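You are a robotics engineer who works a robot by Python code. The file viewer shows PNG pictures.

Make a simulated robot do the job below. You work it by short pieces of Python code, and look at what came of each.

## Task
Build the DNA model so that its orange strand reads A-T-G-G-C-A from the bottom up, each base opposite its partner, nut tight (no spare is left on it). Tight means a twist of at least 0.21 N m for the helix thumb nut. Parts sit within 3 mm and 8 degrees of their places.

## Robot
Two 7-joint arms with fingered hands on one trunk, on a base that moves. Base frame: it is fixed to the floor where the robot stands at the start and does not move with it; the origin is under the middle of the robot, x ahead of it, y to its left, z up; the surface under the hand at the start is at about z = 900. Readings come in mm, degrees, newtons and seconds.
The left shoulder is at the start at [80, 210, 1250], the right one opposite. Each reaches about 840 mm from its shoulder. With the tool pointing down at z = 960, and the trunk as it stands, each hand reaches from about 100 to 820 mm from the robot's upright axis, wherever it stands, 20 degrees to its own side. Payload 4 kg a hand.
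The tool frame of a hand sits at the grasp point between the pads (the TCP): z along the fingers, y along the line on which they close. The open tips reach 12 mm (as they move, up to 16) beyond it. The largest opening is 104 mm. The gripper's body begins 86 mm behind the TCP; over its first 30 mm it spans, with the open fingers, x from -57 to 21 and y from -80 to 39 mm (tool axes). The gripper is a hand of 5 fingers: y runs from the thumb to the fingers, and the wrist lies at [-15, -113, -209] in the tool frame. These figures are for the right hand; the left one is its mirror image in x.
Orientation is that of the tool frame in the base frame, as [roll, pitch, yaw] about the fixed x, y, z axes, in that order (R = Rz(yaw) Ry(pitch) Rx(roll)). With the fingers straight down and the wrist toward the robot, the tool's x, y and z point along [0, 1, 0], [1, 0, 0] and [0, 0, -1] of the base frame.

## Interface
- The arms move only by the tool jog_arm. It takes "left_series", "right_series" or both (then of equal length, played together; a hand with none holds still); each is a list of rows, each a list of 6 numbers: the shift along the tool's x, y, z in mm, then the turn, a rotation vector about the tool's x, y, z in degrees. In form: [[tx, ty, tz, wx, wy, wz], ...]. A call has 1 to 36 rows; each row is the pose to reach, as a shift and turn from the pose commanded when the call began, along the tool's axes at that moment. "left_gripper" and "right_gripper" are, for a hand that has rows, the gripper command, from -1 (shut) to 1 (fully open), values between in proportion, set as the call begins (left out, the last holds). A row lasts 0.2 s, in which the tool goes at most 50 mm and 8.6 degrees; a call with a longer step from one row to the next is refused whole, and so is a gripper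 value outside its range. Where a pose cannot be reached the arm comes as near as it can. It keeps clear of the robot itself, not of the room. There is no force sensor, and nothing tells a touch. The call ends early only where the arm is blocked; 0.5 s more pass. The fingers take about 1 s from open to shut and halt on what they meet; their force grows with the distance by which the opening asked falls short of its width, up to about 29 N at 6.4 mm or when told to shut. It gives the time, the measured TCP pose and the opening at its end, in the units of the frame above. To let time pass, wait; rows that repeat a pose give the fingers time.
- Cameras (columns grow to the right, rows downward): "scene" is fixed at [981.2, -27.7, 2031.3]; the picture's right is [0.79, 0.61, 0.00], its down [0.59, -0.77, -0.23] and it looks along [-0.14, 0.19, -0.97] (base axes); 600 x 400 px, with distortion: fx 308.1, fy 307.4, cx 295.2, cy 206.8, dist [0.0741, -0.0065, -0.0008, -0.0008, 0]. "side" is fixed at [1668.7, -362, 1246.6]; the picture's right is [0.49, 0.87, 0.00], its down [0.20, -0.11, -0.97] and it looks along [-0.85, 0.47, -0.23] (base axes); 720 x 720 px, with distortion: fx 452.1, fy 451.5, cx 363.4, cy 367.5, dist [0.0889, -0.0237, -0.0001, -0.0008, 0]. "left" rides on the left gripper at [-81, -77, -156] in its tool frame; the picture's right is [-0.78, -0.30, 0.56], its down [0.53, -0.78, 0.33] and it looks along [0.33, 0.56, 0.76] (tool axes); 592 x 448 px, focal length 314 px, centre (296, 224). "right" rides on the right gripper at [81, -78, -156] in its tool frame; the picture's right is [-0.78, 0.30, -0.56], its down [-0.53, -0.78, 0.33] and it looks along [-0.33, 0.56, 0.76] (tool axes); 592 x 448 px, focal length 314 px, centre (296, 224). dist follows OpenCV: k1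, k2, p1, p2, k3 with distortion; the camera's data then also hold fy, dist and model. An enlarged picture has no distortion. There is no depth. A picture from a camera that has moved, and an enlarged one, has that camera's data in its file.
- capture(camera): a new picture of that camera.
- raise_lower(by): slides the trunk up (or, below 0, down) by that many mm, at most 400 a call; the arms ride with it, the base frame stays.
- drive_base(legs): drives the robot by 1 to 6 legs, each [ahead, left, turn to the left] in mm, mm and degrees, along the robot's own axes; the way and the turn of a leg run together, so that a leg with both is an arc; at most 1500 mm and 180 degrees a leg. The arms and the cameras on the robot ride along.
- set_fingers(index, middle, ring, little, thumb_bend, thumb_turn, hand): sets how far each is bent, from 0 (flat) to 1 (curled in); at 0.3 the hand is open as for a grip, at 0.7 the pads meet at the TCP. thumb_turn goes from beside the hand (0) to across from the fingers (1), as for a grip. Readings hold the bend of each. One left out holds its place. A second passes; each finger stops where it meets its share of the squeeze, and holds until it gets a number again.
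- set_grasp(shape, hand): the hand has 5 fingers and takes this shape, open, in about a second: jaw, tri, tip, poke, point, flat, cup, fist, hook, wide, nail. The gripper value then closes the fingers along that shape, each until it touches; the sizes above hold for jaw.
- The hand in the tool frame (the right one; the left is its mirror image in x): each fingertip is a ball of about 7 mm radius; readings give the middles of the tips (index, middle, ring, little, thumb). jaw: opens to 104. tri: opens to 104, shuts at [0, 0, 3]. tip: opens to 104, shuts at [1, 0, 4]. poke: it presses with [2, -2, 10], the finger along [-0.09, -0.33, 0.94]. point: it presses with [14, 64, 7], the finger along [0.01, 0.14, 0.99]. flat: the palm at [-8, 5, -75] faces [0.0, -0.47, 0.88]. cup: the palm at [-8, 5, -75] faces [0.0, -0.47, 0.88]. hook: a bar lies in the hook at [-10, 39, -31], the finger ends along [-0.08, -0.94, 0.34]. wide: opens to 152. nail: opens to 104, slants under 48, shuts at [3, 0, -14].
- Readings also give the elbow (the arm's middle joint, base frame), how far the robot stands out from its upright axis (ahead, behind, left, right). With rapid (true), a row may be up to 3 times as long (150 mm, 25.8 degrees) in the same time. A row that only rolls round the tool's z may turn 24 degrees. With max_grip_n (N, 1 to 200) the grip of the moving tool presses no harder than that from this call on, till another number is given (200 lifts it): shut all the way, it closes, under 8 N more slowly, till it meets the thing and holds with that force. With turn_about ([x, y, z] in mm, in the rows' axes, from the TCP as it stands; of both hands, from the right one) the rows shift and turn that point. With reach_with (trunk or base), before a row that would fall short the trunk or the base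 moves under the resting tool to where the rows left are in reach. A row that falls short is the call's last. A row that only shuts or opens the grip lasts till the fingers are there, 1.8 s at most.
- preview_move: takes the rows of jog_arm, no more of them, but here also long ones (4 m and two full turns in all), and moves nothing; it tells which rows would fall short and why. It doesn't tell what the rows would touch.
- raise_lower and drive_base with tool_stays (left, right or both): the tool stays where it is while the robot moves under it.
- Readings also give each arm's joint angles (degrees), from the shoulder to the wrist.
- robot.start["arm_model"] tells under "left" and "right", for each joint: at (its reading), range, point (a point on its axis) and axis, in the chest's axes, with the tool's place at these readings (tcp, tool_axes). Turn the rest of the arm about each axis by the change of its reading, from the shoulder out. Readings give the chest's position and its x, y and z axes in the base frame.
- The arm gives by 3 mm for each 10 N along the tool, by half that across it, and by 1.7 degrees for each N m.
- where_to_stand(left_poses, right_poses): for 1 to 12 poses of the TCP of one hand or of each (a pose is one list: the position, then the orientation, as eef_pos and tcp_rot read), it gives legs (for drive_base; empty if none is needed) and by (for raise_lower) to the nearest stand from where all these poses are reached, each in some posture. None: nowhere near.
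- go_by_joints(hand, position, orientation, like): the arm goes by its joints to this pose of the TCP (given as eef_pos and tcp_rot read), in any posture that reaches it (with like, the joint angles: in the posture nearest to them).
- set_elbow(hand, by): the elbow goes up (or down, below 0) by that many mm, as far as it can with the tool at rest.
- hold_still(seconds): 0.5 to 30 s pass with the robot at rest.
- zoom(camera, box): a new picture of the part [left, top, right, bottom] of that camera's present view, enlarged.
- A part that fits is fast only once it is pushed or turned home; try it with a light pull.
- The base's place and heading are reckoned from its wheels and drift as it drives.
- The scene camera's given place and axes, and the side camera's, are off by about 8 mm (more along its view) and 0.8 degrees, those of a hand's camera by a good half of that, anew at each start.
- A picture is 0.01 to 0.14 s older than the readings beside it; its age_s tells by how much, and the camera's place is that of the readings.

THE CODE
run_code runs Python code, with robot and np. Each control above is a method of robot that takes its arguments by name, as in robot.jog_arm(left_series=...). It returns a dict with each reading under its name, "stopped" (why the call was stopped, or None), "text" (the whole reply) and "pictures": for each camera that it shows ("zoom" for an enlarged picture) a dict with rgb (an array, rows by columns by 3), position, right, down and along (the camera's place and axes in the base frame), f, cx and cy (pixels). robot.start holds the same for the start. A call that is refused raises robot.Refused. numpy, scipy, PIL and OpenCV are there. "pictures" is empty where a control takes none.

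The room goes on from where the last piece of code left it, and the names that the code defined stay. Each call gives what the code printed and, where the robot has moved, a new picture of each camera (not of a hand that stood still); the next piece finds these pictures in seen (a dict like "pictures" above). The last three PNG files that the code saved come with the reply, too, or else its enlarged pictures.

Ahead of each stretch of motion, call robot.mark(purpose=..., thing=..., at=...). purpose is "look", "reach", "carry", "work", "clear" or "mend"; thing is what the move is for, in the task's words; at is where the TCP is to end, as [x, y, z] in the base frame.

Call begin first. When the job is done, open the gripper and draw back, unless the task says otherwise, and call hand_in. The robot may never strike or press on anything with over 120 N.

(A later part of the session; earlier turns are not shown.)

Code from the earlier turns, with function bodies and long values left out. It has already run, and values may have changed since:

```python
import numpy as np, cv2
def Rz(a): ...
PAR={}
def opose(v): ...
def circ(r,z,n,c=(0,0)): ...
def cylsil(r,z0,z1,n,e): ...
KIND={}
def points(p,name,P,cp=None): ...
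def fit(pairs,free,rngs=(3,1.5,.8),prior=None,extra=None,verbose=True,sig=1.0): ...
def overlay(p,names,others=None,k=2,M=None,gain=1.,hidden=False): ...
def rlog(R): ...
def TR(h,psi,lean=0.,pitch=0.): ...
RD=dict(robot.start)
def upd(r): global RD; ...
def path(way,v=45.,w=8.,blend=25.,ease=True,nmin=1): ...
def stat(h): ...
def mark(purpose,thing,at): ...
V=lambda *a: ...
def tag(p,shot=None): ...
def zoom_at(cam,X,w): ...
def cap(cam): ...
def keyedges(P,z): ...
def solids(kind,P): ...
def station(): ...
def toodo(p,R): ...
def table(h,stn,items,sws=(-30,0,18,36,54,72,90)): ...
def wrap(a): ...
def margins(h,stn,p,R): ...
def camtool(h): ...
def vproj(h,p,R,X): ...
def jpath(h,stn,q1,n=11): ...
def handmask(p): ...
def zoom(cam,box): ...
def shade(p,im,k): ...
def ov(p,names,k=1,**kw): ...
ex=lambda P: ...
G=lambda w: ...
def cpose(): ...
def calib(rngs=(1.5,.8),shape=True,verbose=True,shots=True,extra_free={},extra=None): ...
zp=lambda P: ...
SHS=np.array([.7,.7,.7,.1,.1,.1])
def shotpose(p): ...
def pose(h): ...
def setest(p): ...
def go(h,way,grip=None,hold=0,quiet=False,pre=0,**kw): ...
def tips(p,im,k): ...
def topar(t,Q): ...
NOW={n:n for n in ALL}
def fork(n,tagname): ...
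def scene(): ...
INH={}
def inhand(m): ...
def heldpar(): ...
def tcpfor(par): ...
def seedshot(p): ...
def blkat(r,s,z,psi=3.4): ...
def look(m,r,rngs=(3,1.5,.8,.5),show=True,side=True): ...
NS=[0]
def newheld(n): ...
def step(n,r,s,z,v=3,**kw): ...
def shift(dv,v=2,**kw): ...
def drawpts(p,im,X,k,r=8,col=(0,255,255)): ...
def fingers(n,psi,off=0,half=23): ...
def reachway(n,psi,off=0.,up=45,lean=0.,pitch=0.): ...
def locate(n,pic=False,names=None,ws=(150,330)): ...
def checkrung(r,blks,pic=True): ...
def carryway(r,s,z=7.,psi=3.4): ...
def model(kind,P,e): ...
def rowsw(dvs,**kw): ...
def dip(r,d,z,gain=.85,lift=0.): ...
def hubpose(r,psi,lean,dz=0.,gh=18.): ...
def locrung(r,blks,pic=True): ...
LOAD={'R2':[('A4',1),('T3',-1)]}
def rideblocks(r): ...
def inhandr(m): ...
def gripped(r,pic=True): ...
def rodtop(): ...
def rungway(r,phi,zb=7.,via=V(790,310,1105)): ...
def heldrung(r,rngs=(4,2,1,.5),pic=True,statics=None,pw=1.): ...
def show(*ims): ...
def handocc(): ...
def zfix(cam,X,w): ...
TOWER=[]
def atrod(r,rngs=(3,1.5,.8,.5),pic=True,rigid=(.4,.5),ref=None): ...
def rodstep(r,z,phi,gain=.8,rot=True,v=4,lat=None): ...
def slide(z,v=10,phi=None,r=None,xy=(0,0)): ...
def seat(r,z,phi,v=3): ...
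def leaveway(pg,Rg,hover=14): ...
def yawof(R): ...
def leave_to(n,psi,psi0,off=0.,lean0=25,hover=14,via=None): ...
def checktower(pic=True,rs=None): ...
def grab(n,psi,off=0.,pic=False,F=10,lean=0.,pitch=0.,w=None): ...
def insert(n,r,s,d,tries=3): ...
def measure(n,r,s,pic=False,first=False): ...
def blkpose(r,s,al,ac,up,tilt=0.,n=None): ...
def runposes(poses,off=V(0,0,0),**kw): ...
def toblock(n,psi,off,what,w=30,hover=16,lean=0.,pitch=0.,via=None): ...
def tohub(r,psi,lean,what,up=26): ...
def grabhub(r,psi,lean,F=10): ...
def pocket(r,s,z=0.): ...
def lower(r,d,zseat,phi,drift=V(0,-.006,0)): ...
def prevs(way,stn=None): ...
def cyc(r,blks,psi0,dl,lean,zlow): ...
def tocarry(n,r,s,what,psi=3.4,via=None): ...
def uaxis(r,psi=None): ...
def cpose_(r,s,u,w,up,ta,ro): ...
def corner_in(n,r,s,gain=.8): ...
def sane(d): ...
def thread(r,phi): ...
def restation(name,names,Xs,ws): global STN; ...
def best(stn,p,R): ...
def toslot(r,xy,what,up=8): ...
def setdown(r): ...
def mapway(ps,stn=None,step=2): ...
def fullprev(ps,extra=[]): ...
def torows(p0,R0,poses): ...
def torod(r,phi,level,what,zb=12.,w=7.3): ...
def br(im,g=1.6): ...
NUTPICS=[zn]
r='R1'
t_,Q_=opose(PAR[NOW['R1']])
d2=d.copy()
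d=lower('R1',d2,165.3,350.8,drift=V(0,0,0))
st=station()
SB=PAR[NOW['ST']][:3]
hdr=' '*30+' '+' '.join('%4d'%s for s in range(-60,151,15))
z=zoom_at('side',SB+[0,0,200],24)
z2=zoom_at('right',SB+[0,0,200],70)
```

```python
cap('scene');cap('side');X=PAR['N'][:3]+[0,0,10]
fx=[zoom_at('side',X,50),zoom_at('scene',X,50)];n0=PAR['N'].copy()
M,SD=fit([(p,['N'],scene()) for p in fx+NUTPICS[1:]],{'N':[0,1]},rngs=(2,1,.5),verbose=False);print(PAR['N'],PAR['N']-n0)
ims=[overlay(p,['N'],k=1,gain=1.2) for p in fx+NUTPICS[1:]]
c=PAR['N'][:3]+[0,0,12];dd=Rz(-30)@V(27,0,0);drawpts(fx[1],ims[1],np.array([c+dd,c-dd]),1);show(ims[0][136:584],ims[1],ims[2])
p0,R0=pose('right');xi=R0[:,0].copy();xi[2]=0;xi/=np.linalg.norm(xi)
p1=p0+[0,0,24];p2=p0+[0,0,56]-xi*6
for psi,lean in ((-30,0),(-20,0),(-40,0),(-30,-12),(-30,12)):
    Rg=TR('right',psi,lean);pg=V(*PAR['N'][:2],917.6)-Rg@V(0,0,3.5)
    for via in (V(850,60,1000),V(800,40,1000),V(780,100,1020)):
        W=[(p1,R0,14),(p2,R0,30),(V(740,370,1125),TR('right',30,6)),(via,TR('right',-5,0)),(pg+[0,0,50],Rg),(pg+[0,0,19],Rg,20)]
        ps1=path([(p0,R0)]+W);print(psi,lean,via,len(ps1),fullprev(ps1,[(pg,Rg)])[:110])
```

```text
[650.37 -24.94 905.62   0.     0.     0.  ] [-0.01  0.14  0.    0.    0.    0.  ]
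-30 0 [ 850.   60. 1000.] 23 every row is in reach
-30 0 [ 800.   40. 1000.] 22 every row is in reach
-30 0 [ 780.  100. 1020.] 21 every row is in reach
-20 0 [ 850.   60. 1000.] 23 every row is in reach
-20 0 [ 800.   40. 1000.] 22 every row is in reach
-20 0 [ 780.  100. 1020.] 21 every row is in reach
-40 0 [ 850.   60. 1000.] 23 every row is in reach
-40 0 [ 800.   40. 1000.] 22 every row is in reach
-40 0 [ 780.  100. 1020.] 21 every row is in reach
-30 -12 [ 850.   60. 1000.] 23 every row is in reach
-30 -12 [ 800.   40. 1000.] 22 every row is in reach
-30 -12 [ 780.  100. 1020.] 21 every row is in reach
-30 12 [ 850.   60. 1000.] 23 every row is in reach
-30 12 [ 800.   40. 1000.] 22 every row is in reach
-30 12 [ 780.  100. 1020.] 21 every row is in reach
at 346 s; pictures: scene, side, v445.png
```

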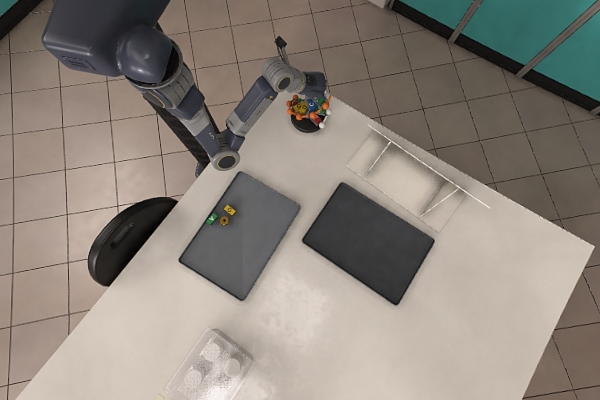

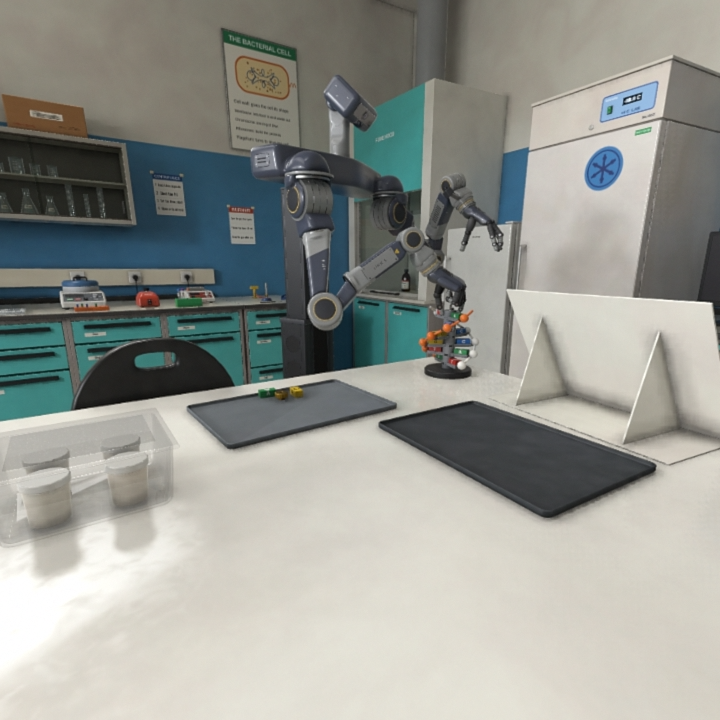

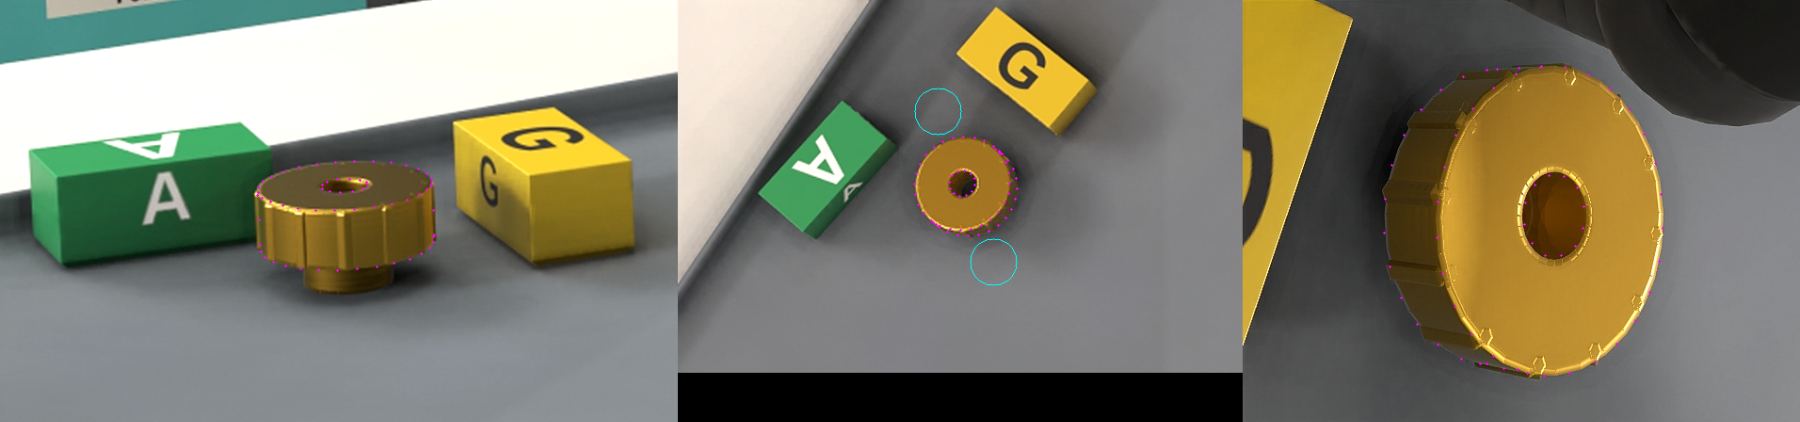

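```python
psiN=-32;RgN=TR('right',psiN);pgN=V(*PAR['N'][:2],920.2)
W=[(p1,R0,14),(p2,R0,30),(V(735,370,1125),TR('right',30,6)),(V(780,90,1020),TR('right',-8,0)),(pgN+[0,0,52],RgN),(pgN+[0,0,20],RgN,20)]
ps1=path([(p0,R0)]+W);t=fullprev([(p0,R0)]*2+ps1,[(pgN,RgN)]);print(t)
if t.startswith('every'):
    mark('reach','helix thumb nut',pgN);go('right',W,grip=G(42),pre=2);TOWER.append('R1')
    cap('side');cap('scene');checktower(rs=['R6','R1']);locate('N',True,names=['N','G1','A1']);print(pose('right')[0]-pgN)
```

```text
every row is in reach
right t 351.5 tcp [650.37 -24.94 940.2 ] psi -32.0 w 41.9 q [ 82 -26   0 117  17 -57 -28] elb [ 374  269 1124] chest [292.8, 292.4, 1385.0]
   rows 23 reading-target [ 4.08 -0.49 -0.8 ] [ 0.12 -0.19  0.38]
stand [ 0.06 -0.01]
R6 off [  0.07   0.29 138.7 ] yaw 314.8 [0.07 0.26] [('C1', array([-0.3, -0.3,  0.6])), ('G4', array([-0.5, -0. ,  0.3]))]
R1 off [ -0.25  -0.01 165.37] yaw 350.1 [-0.65  0.05] [('A2', array([0.3, 0.6, 0.4])), ('T1', array([0.4, 0.3, 0.5]))]
tcp true-est [ 3.42 -0.64 -0.58] [ 0.01 -0.09  0.26] shot [ 0.99  0.8  -0.51 -0.07  0.12 -0.27] sd [0.58, 0.41, 0.43] med 0.076
[ 3.42 -0.64 19.42]
at 351 s; pictures: scene, right, side, v452.png, v453.png
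```

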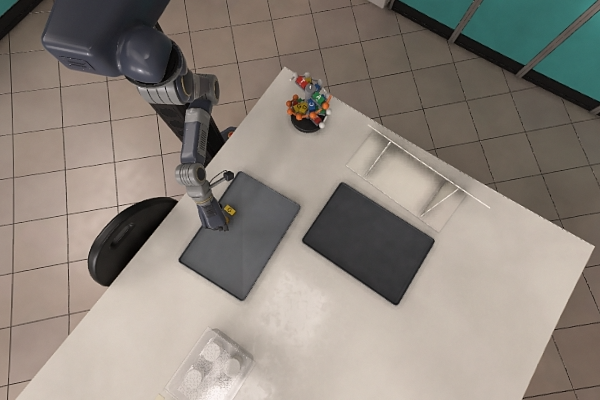

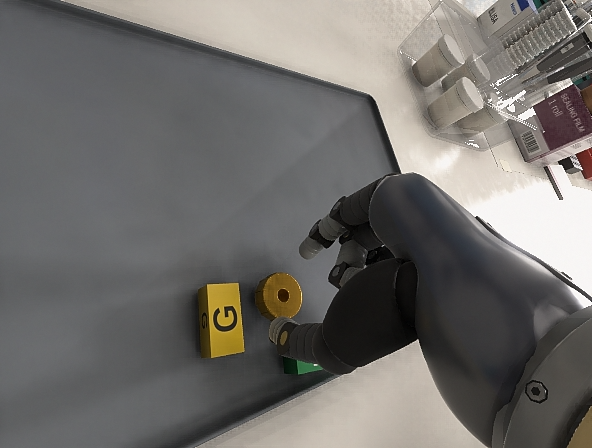

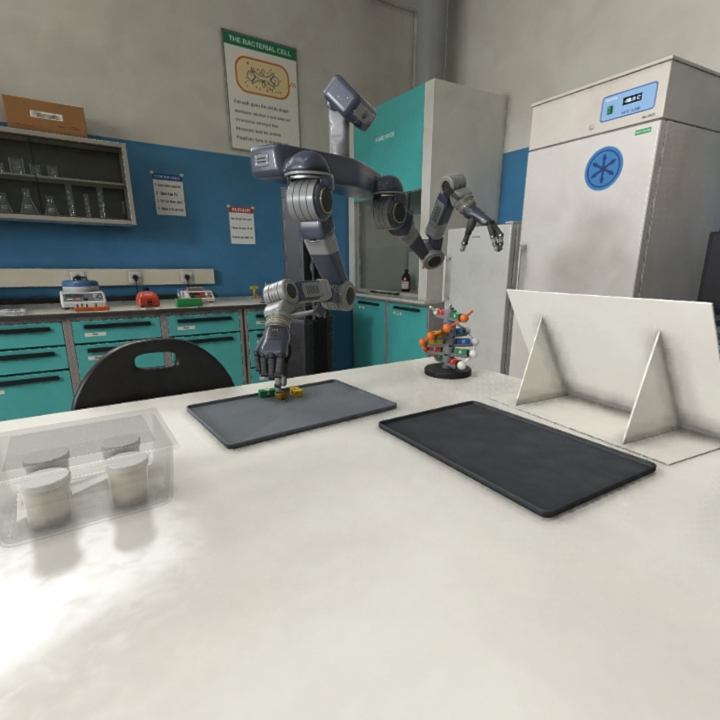

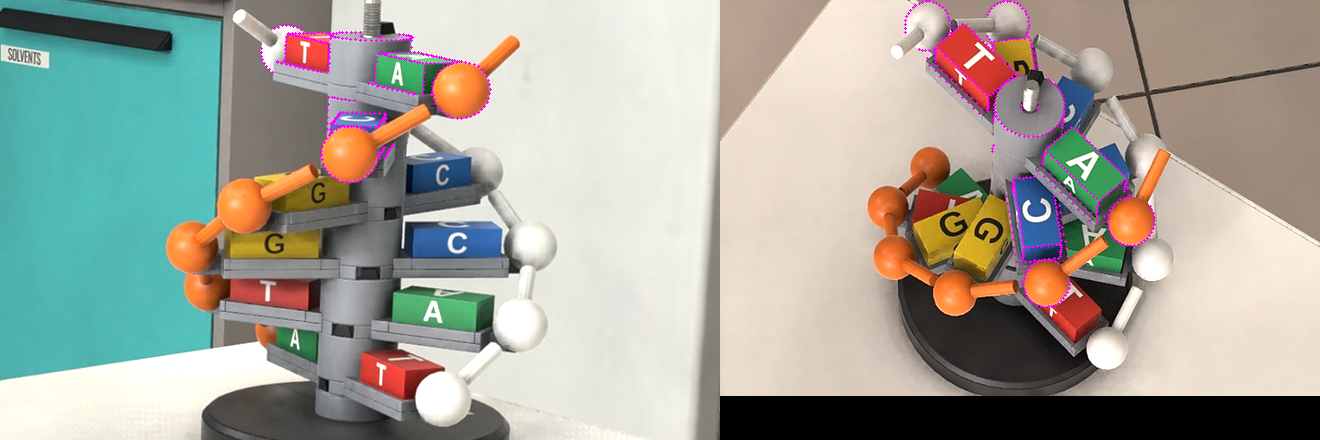

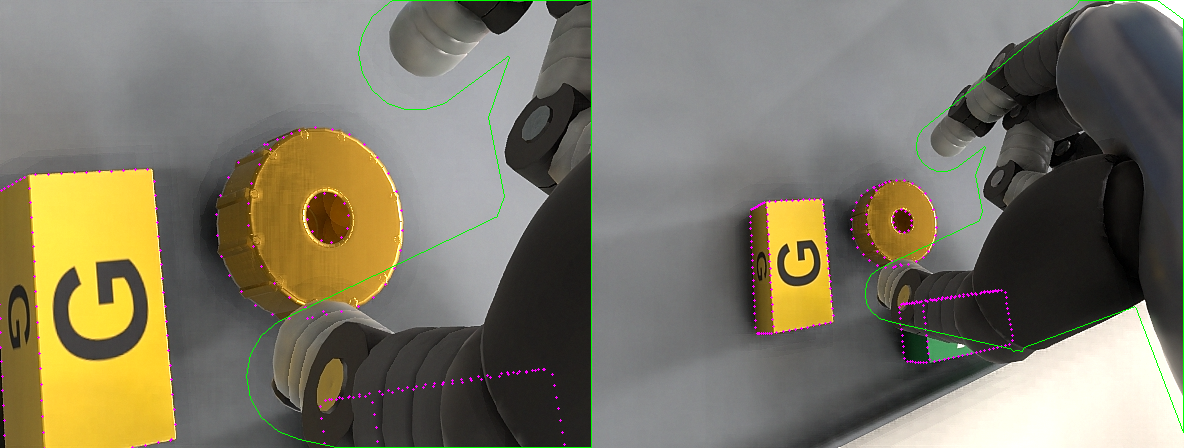

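```python
p0,R0=pose('right');tg=pgN+RgN@V(0,.5,0);l=(tg-p0)*V(.85,.85,0)
go('right',[(p0+l+[0,0,-7],RgN),(V(*(p0+l)[:2],tg[2]),RgN)],v=6,quiet=True)
ps_=locate('N',True,names=['N','G1','A1']);p,R=pose('right');print('nut in tool',R.T@(PAR['N'][:3]+[0,0,11.1]-p),RD['right_fingertips'][0],RD['right_fingertips'][4])
```

```text
tcp true-est [ 1.61  1.41 -0.83] [-0.   -0.04 -0.14] shot [ 0.56  0.8  -0.64 -0.02  0.12 -0.05] sd [0.53, 0.35, 0.41] med 0.078
nut in tool [-2.24 -1.53  2.65] [0.8, 28.9, 4.4] [0.1, -28.9, 3.6]
at 353 s; pictures: scene, right, side, v454.png
```

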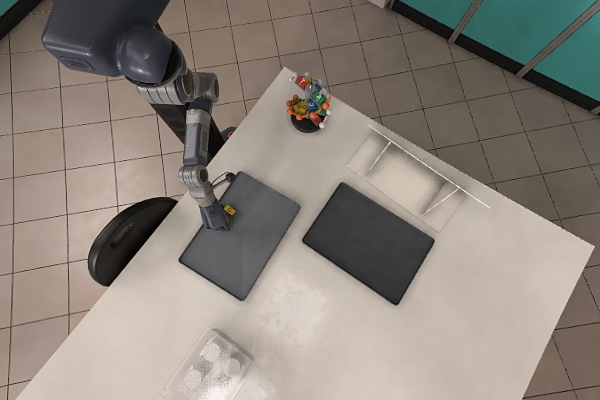

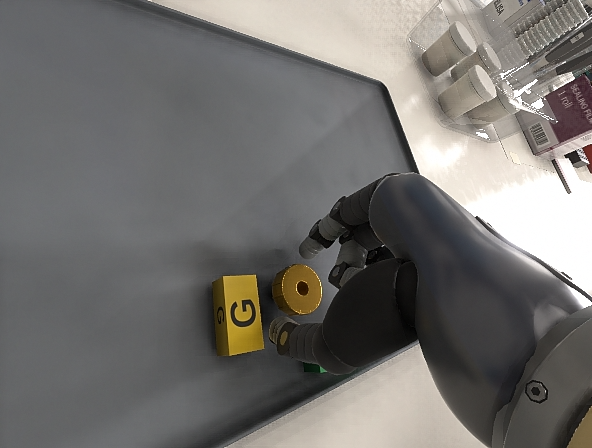

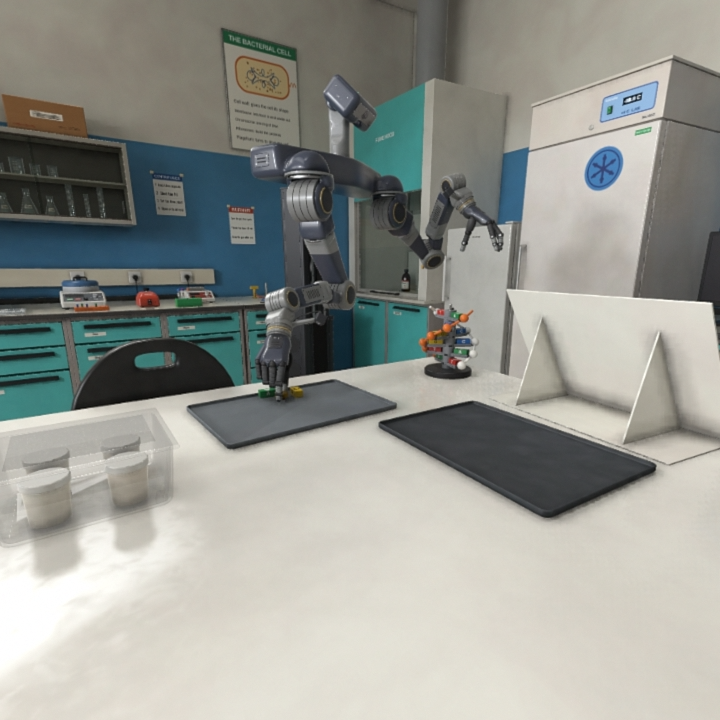

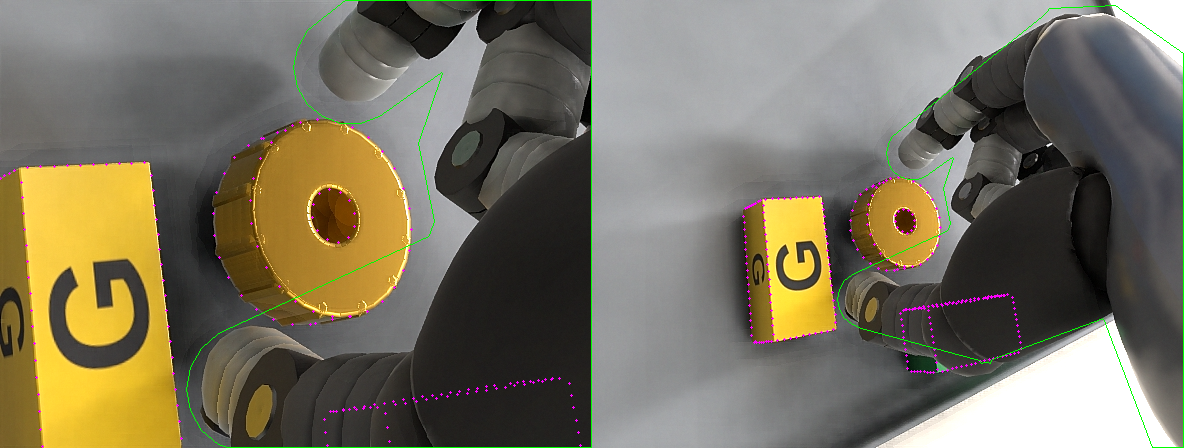

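```python
p,R=pose('right');dv=R@V(-1.9,-.3,-.7);rowsw([dv])
go('right',[],grip=-1,pre=1,max_grip_n=9,quiet=True);print(RD['right_width'],RD['right_fingertips'][0],RD['right_fingertips'][4])
def nutfit(statics,pic=True,prior=V(1.5,1.5,1,1,3,3),ws=(110,300),fw=(50,50),rngs=(3,1.5,.8,.5),held=False):
    cap('right');NS[0]+=1;m=fork('N','n%d'%NS[0])
    if held: PAR[m]=heldpar()
    X=PAR[m][:3]+[0,0,11];h0=PAR[m].copy()
    ps=[zoom_at('right',X,w) for w in ws]+[zoom('right',[0,0,592,448])];cap('side');cap('scene');fx=[zfix('side',X,fw[0]),zfix('scene',X,fw[1])]
    seedshot(ps[0]);k=ps[0]['shot'];sd0=PAR[k].copy();e0,R0=pose('right')
    M,SD=fit([(p,statics+[m],scene()) for p in ps]+[(p,[m],scene()) for p in fx],{k:list(range(6)),m:[0,1,2,4,5]},rngs=rngs,prior={k:(sd0,SHS*V(2,2,2,2,2,2)),m:(h0,prior)},verbose=False);setest(ps[0])
    p,R=pose('right');t,Q=opose(PAR[m]);INH['t']=R.T@(t-p);INH['Q']=R.T@Q
    print('tcp true-est',p-e0,'nut',PAR[m],'moved',PAR[m]-h0,'sd',SD[m],'| rim middle in tool',INH['t']+INH['Q'][:,2]*11.1,'axis',INH['Q'][:,2])
    if pic: show(ov(ps[0],[m]+statics,others=scene(),gain=1.3),ov(fx[0],[m]+statics,others=scene(),gain=1.2)[136:584,60:660],ov(fx[1],[m]+statics,others=scene(),gain=1.2))
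    return ps+fx
pp=nutfit(['G1','A1'])
```

```text
cmd [-1.27 -1.45  0.7 ] [81.9, -27.1, 0.9, 113.6, 17.6, -52.8, -29.2]
25.7 [0.9, 18.7, 4.0] [-0.1, -21.5, 3.1]
tcp true-est [-0.95  0.61 -0.59] nut [649.94 -24.19 905.5    0.     3.06   1.15] moved [-0.44  0.74 -0.11  0.    3.06  1.15] sd [0.21, 0.14, 0.15, 0.4, 0.59] | rim middle in tool [-0.34 -0.36  2.9 ] axis [-0.03  0.05 -1.  ]
at 355 s; pictures: scene, right, side, v456.png
```

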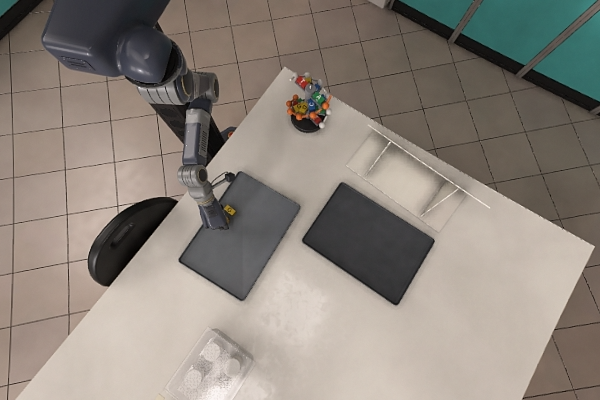

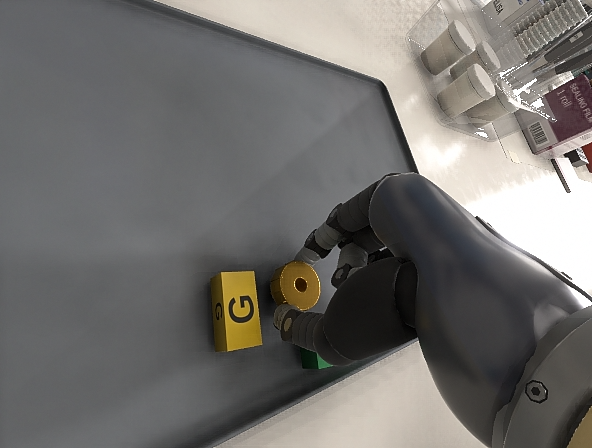

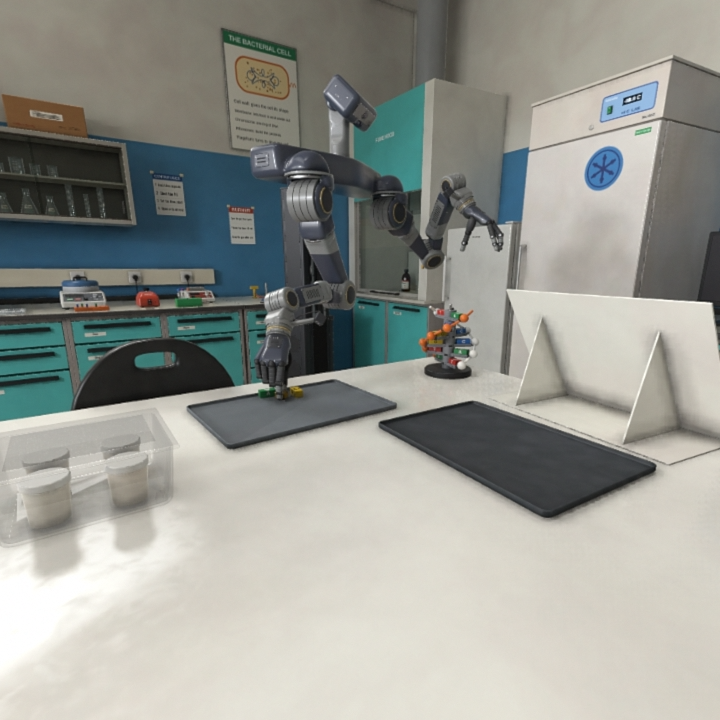

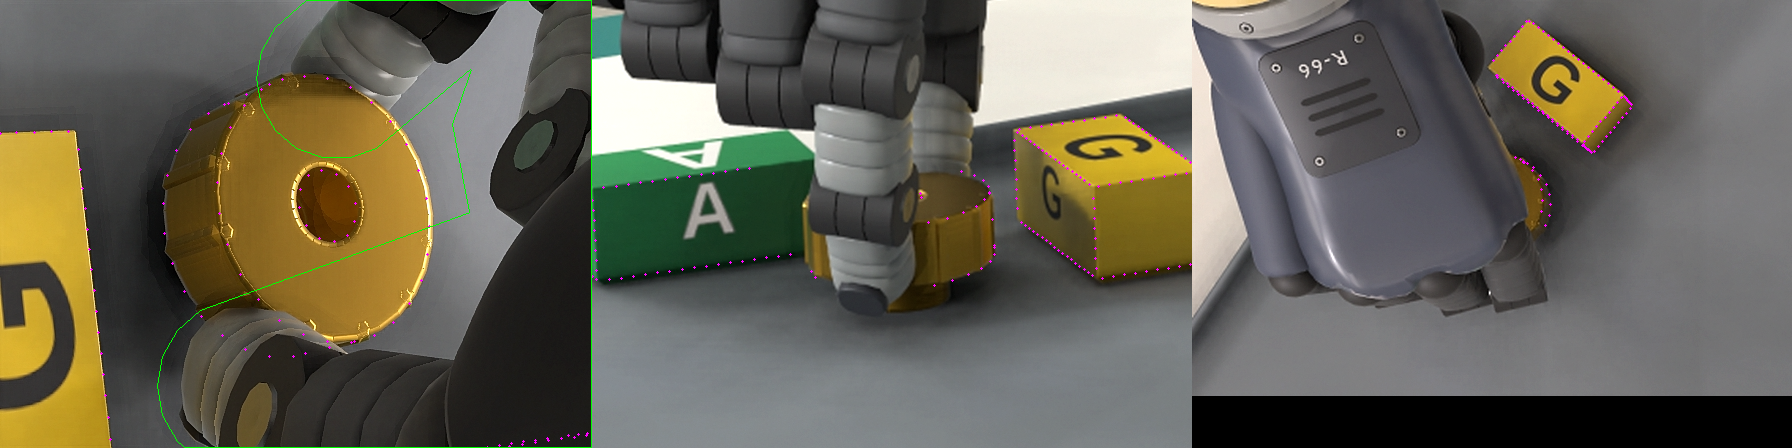

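```python
_m3=model;_s3=solids
PAR['nut2']=np.array([14.6,16.5,4.2,15.0,5.6,7.8,15.0])
def model(kind,P,e):
    if kind!='nut2': return _m3(kind,P,e)
    Rt,H,rh,Rb,zb,nr,Rl=P['nut2'];E=[circ(Rt,H,56),circ(rh,H,28),circ(Rl,zb,56),circ(nr,0,28)]+cylsil(Rb,zb+1,H-1,6,e)+cylsil(nr,.7,zb-.7,6,e)
    return np.concatenate([a for a,b in E]),np.concatenate([b for a,b in E])
def solids(kind,P):
    if kind!='nut2': return _s3(kind,P)
    Rt,H,rh,Rb,zb,nr,Rl=P['nut2'];return [('cyl',min(Rt,Rb,Rl),zb,H),('cyl',nr,0,zb)]
import vis as _vis
print(points.__globals__ is globals())
KIND['N2']='nut2';PAR['N2']=PAR['N'].copy()
sc0=['G1','A1']
pics=[NUTPICS[1],ps_[0]]+fx
M,SD=fit([(p,['N2'],sc0) for p in pics],{'N2':[0,1],'nut2':list(range(7))},rngs=(1.2,.7,.4,.3),verbose=True);print(PAR['N2'],PAR['nut2'],SD)
show(*[overlay(p,['N2'],others=sc0,k=1,gain=1.2)[:448] if p['cam']!='side' else overlay(p,['N2'],others=sc0,k=1,gain=1.2)[136:584,100:620] for p in pics[:3]])
```

```text
True
rng 1.2 n 499 med|r| mm 0.158
rng 0.7 n 493 med|r| mm 0.137
rng 0.4 n 487 med|r| mm 0.108
rng 0.3 n 480 med|r| mm 0.088
[650.35 -24.82 905.62   0.     0.     0.  ] [14.88 16.65  4.36 15.46  5.55  7.94 15.38] {'N2': [0.02, 0.03], 'nut2': [0.03, 0.04, 0.03, 0.05, 0.09, 0.15, 0.06]}
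at 355 s; pictures: v457.png
```

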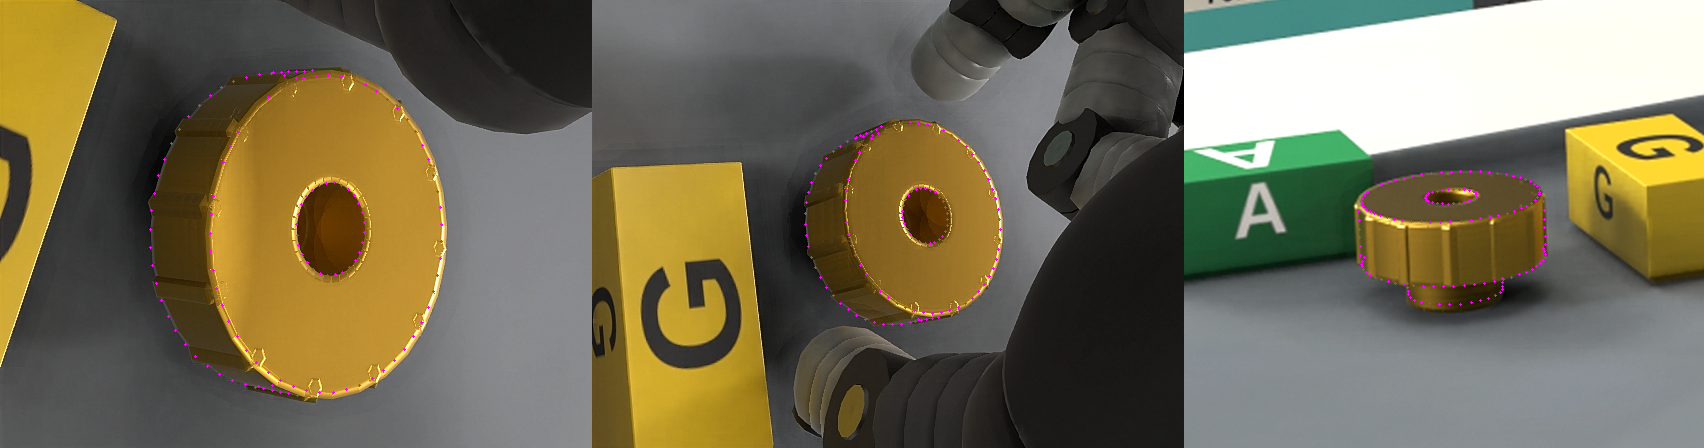

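```python
KIND['N']='nut2';KIND[NOW['N']]='nut2'
pp=nutfit(['G1','A1'],prior=V(1.5,1.5,1,1,2,2),rngs=(1.5,.8,.5,.3))
st=station();S2=(*st[:3],st[3]+68);p0,R0=pose('right');top=rodtop()
def nutat(z,psi):
    R=TR('right',psi);return SB+[0,0,z]-R@INH['t'],R
for psi1 in (170,185):
    W=[(V(780,130,1075),TR('right',35)),(V(735,380,1155),TR('right',psi1*.7)),(top+[14,-22,42],TR('right',psi1-8)),nutat(220,psi1)]
    seq=[(p0+[0,0,68],R0)]+W+[nutat(200,psi1)]+[nutat(200,s) for s in (130,90,50,10,-10,-30)]
    print(psi1,prevs(seq,S2)[:200])
print(hdr);mapway(path([(p0+[0,0,68],R0)]+W),S2,step=3)
```

```text
tcp true-est [0.02 0.03 0.  ] nut [650.05 -24.64 905.7    0.     0.44   1.39] moved [ 0.11 -0.45  0.2   0.   -2.62  0.25] sd [0.14, 0.09, 0.09, 0.29, 0.37] | rim middle in tool [-0.25 -0.25  2.68] axis [ 0.01  0.02 -1.  ]
170 every row is in reach
185 every row is in reach
                                -60  -45  -30  -15    0   15   30   45   60   75   90  105  120  135  150
 0 [656 -19 991] psi -29 |    3    0   -6  -20  -33  -20  -40  -55  -72  -61  -46  -37  -23  -14  -18 | q4 114
 3 [ 699   34 1020] psi  -6 |   10    7    1  -15  -33  -28  -58  -72  -55  -46  -33  -24  -11   -6  -15 | q4 117
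 6 [ 745   88 1051] psi  16 |   24   25   22    2  -33  -58  -56  -45  -33  -26  -16   -9    1    0  -11 | q4 116
 9 [ 777  145 1080] psi  40 |   13   12   13   18   23  -23  -20  -17  -11   -7    0    4   13    6   -7 | q4 112
12 [ 766  208 1100] psi  64 |    3    1    2    7   12   14    1    1    3    5   11   15   17    9   -4 | q4 111
15 [ 755  271 1120] psi  88 |   -4   -7   -7   -2    3   10   22   23   22   23   26   30   21    9   -2 | q4 106
18 [ 743  334 1140] psi 112 |  -10  -14  -14   -9   -4    2   14   23   36   42   44   36   22    3   -2 | q4 97
21 [ 724  394 1154] psi 135 |  -14  -18  -18  -14   -9   -3    7   15   28   36   43   35   16    1   -9 | q4 87
24 [ 682  444 1152] psi 159 |  -15  -20  -21  -18  -13   -8    1    9   20   28   38   33   15    2  -13 | q4 78
27 [ 641  495 1139] psi-177 |  -13  -18  -19  -17  -14  -10   -1    4   13   20   29   33   16    4  -14 | q4 65
at 355 s; pictures: scene, side, v459.png
```

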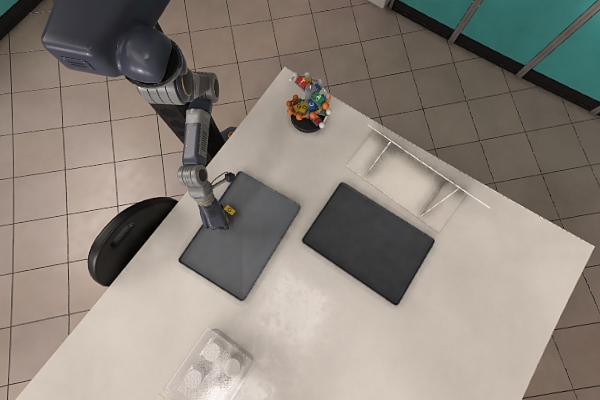

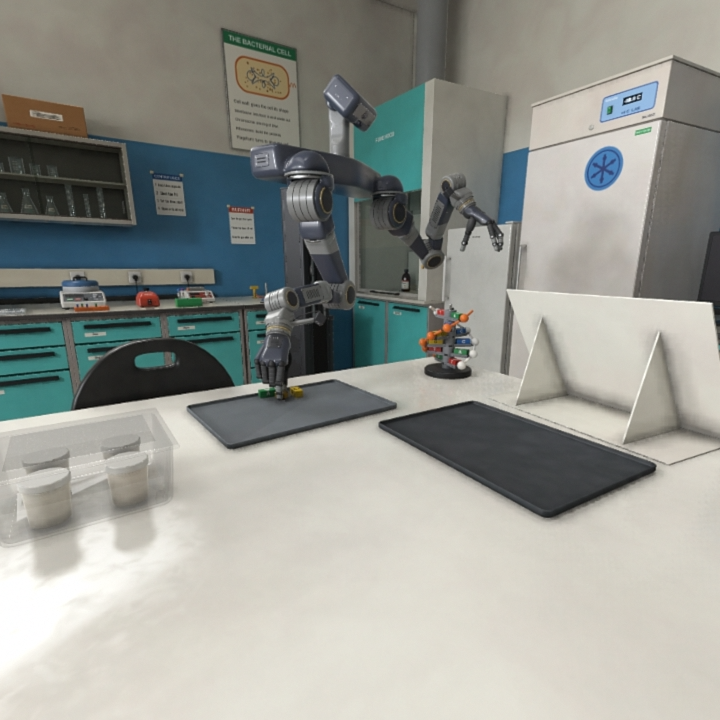

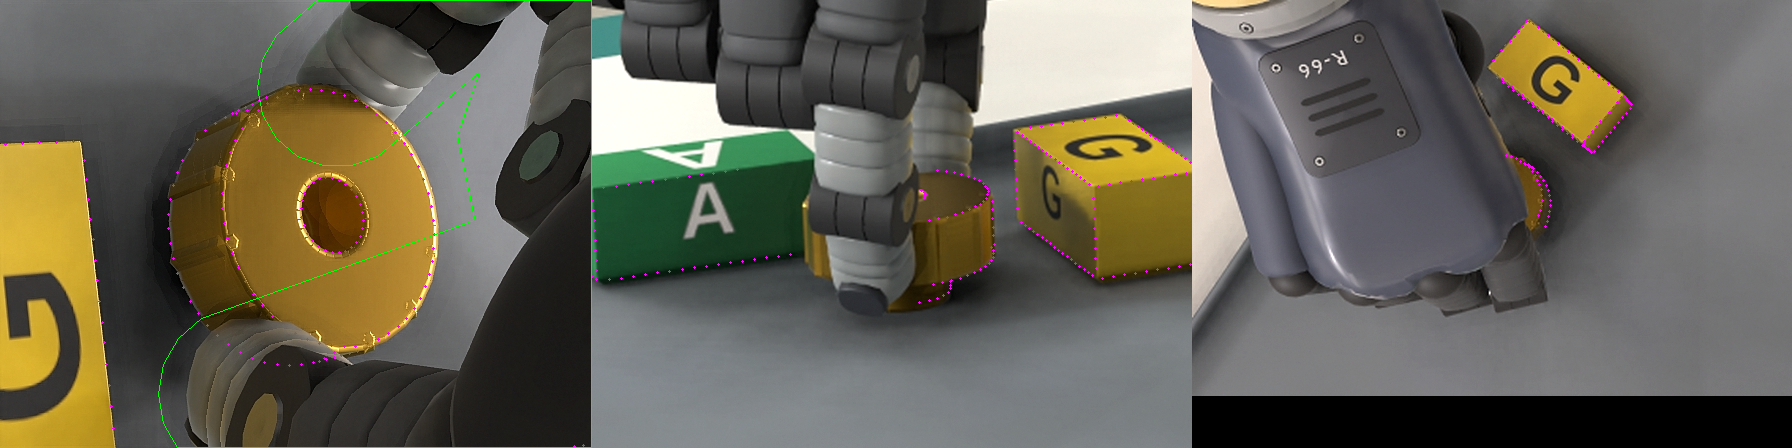

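```python
psi1=180
mark('carry','helix thumb nut onto the rod',nutat(205,psi1)[0])
upd(robot.raise_lower(by=68));stat('right')
p0,R0=pose('right')
W=[(V(825,150,1070),TR('right',35)),(V(760,375,1155),TR('right',118)),(top+[14,-22,42],TR('right',psi1-8),40),(*nutat(221,psi1),18)]
ps1=path([(p0,R0)]+W);t=fullprev(ps1,[nutat(200,psi1)]);print(len(ps1),t)
if t.startswith('every'): go('right',W)
```

```text
right t 356.7 tcp [651.15 -25.61 987.  ] psi -32.0 w 25.3 q [ 83 -27   0 114  18 -53 -30] elb [ 373  269 1197] chest [293.2, 293.2, 1453.7]
29 every row is in reach
right t 362.9 tcp [ 636.47  501.97 1135.05] psi 180.0 w 25.0 q [   5   58  -62   66   87 -104  -94] elb [ 697  230 1287] chest [294.8, 294.8, 1454.4]
   rows 29 reading-target [-1.84  1.68  2.05] [ 0.2   0.4  -0.01]
at 363 s; pictures: scene, right, left, side
```

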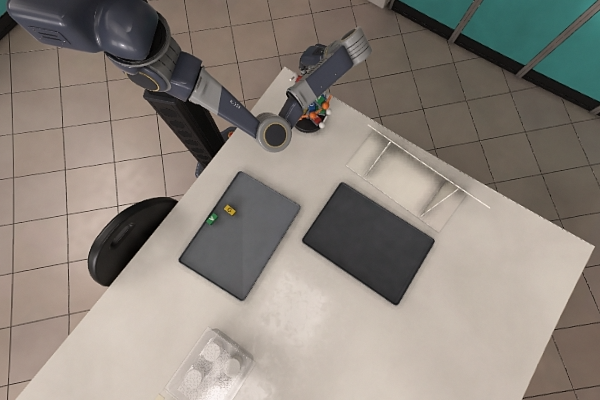

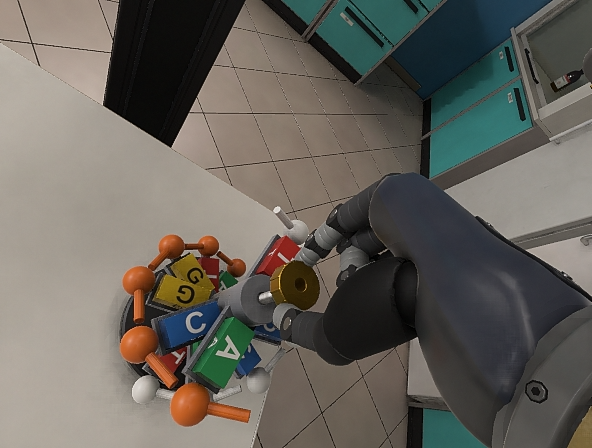

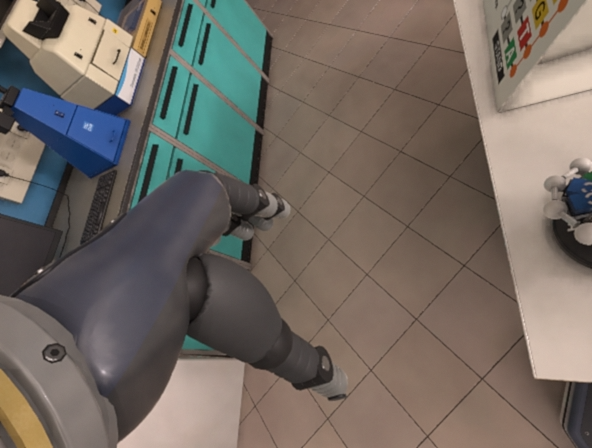

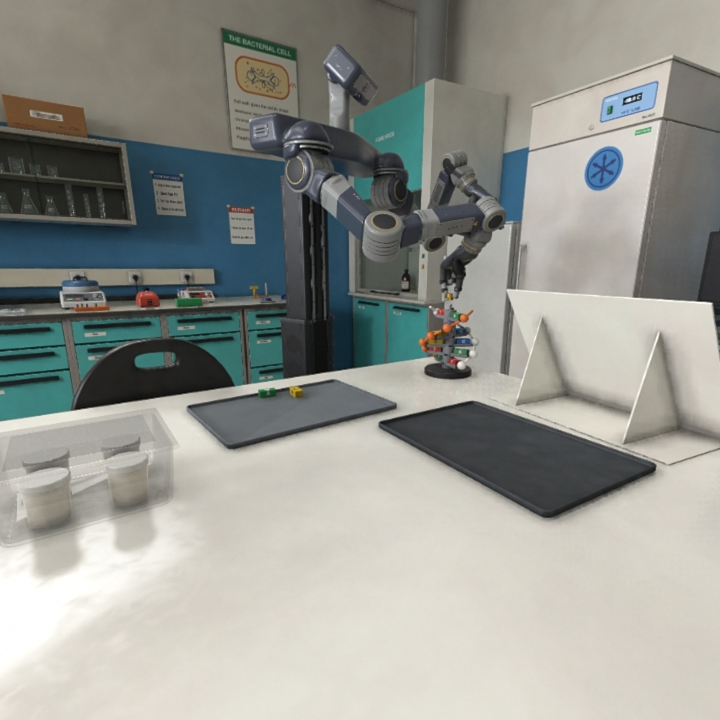

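```python
def towernames(): return [NOW['ST']]+[NOW[q] for q in TOWER]
def towerocc(): return towernames()+[NOW[n] for q in TOWER for n,_ in LOAD[q]]
def atnut(rngs=(3,1.5,.8,.5,.3),pic=True,held=True,rigid=(.6,1.5),free=None,onrod=False):
    cap('right');cap('side');cap('scene');NS[0]+=1;m=fork('N','n%d'%NS[0]);SB=PAR[NOW['ST']][:3]
    if held: PAR[m]=heldpar()
    X=PAR[m][:3]+[0,0,8];h0=PAR[m].copy()
    ps=[zoom_at('right',X,110),zoom_at('right',SB+[0,0,170],300),zoom_at('right',SB+[0,0,110],230)];fx=[zfix('side',X,60),zfix('scene',X,60)]
    seedshot(ps[0]);k=ps[0]['shot'];sd0=PAR[k].copy();e0,R0=pose('right');oc=towerocc()+[m];t0,Q0=INH['t'].copy(),INH['Q'].copy()
    fit([(p,towernames(),oc) for p in ps[1:]],{k:list(range(6))},rngs=(4,2,1),prior={k:(sd0,SHS*V(3,3,3,1.5,1.5,1.5))},verbose=False)
    if held: p,R=shotpose(ps[0]);PAR[m]=topar(p+R@t0,R@Q0)
    def ex(P):
        p,R=shotpose(ps[0]);t,Q=opose(P[m]);o=[]
        if held: o+=[(R.T@(t+Q[:,2]*11-p)-t0-Q0[:,2]*11)/rigid[0],np.degrees(R.T@Q[:,2]-Q0[:,2])/rigid[1]]
        if onrod: o+=[(t[:2]-SB[:2])/.4,P[m][4:]/1.]
        return np.concatenate(o) if o else np.zeros(1)
    fr={k:list(range(6)),m:[0,1,2,4,5]};fr.update(free or {})
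    M,SD=fit([(p,towernames()+[m],oc) for p in ps]+[(p,[m],oc) for p in fx],fr,rngs=rngs,prior={k:(sd0,SHS*V(3,3,3,1.5,1.5,1.5))},extra=ex,verbose=False);setest(ps[0])
    p,R=pose('right');t,Q=opose(PAR[m]);INH['t']=R.T@(t-p);INH['Q']=R.T@Q;d=t-SB
    print('tcp true-est',p-e0,np.degrees(rlog(R@R0.T)),'psi %.2f'%yawof(R),'| nut off rod',d[:2],'bottom %.2f'%d[2],'axis',np.degrees(Q[:2,2]),'sd',SD[m],'| rim middle in tool',INH['t']+INH['Q'][:,2]*11.1)
    if pic: show(ov(ps[0],towernames()+[m],others=oc,gain=1.3),ov(fx[0],towernames()+[m],others=oc,gain=1.1)[136:584,60:660],ov(ps[1],towernames()+[m],others=oc,gain=1.3))
    return d,ps+fx
d,pp=atnut()
```

```text
tcp true-est [-1.14  0.48  1.46] [-0.05  0.26 -0.05] psi 179.95 | nut off rod [-2.19  0.46] bottom 221.90 axis [ 0.65 -0.14] sd [0.12, 0.1, 0.08, 0.27, 0.32] | rim middle in tool [-0.3   0.39  3.24]
at 363 s; pictures: v461.png
```

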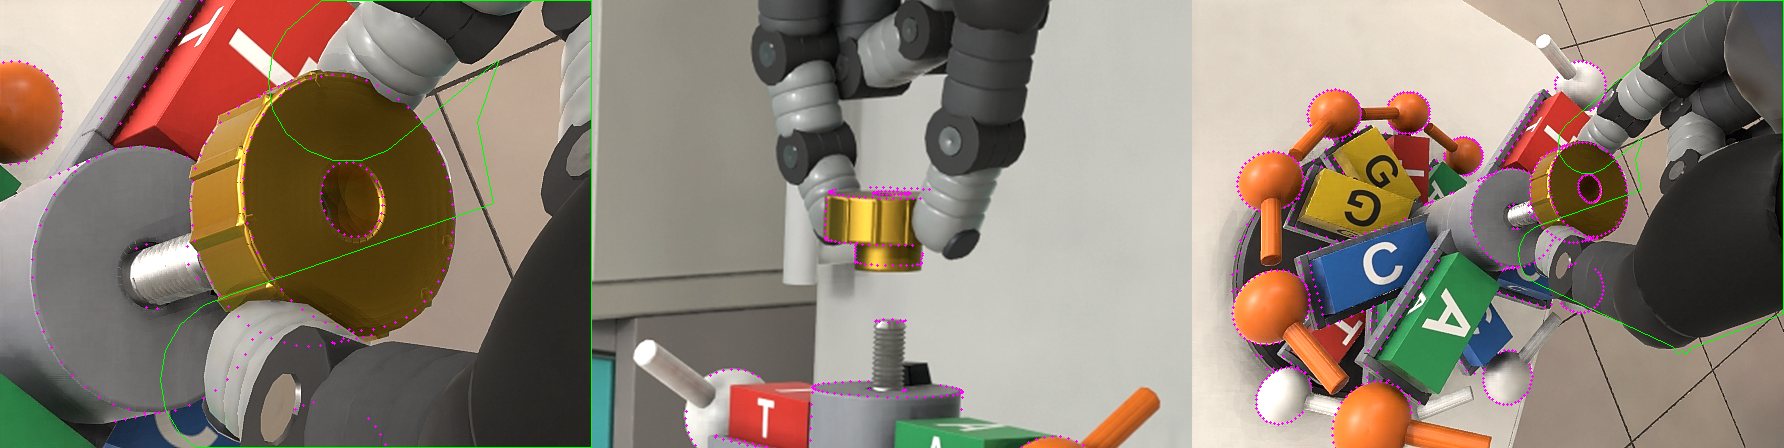

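```python
PAR['nut2'][[1,4]]+=1.35;INH['t']=INH['t']-INH['Q'][:,2]*1.35
d,pp=atnut(rngs=(1,.6,.4,.3),pic=False,rigid=(1,3),free={'nut2':[1,4,5]});print(PAR['nut2'])
z=zoom_at('side',SB+[0,0,218],26);m=NOW['N'];show(z['rgb'],overlay(z,[m,NOW['ST'],NOW['R1']],others=towerocc()+[m],k=1))
```

```text
tcp true-est [ 0.07 -0.03  0.16] [-0.01  0.01 -0.  ] psi 179.95 | nut off rod [-2.27  0.49] bottom 220.39 axis [ 0.92 -0.18] sd [0.13, 0.1, 0.13, 0.26, 0.33] | rim middle in tool [-0.34  0.48  4.92]
[14.88 18.32  4.36 15.46  6.85  7.85 15.38]
at 363 s; pictures: v463.png
```

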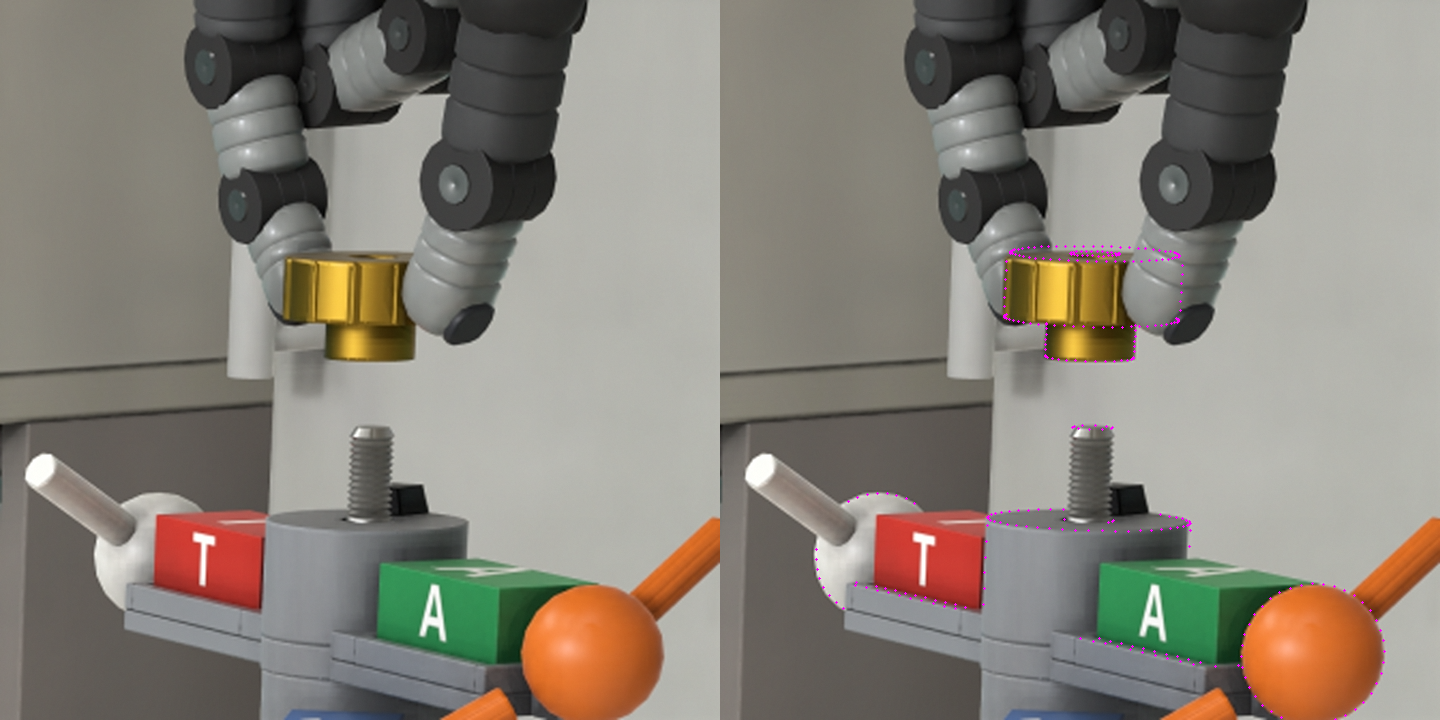

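```python
PAR['nut2'][1]=18.1
l=V(-d[0]*.85,-d[1]*.85,0);dz=210.0-d[2]
rowsw([l*.8+[0,0,dz*.2],l+[0,0,dz*.55],l+[0,0,dz*.85],l+[0,0,dz]]);d,pp=atnut()
```

```text
cmd [  1.93  -0.42 -10.39] [4.9, 57.4, -62.5, 65.5, 86.3, -103.4, -95.5]
tcp true-est [-0.81 -1.32  0.62] [-0.01 -0.03 -0.1 ] psi 179.85 | nut off rod [-1.28 -1.21] bottom 210.66 axis [ 0.86 -0.15] sd [0.12, 0.09, 0.07, 0.26, 0.3] | rim middle in tool [-0.38  0.63  4.88]
at 364 s; pictures: scene, right, side, v465.png
```

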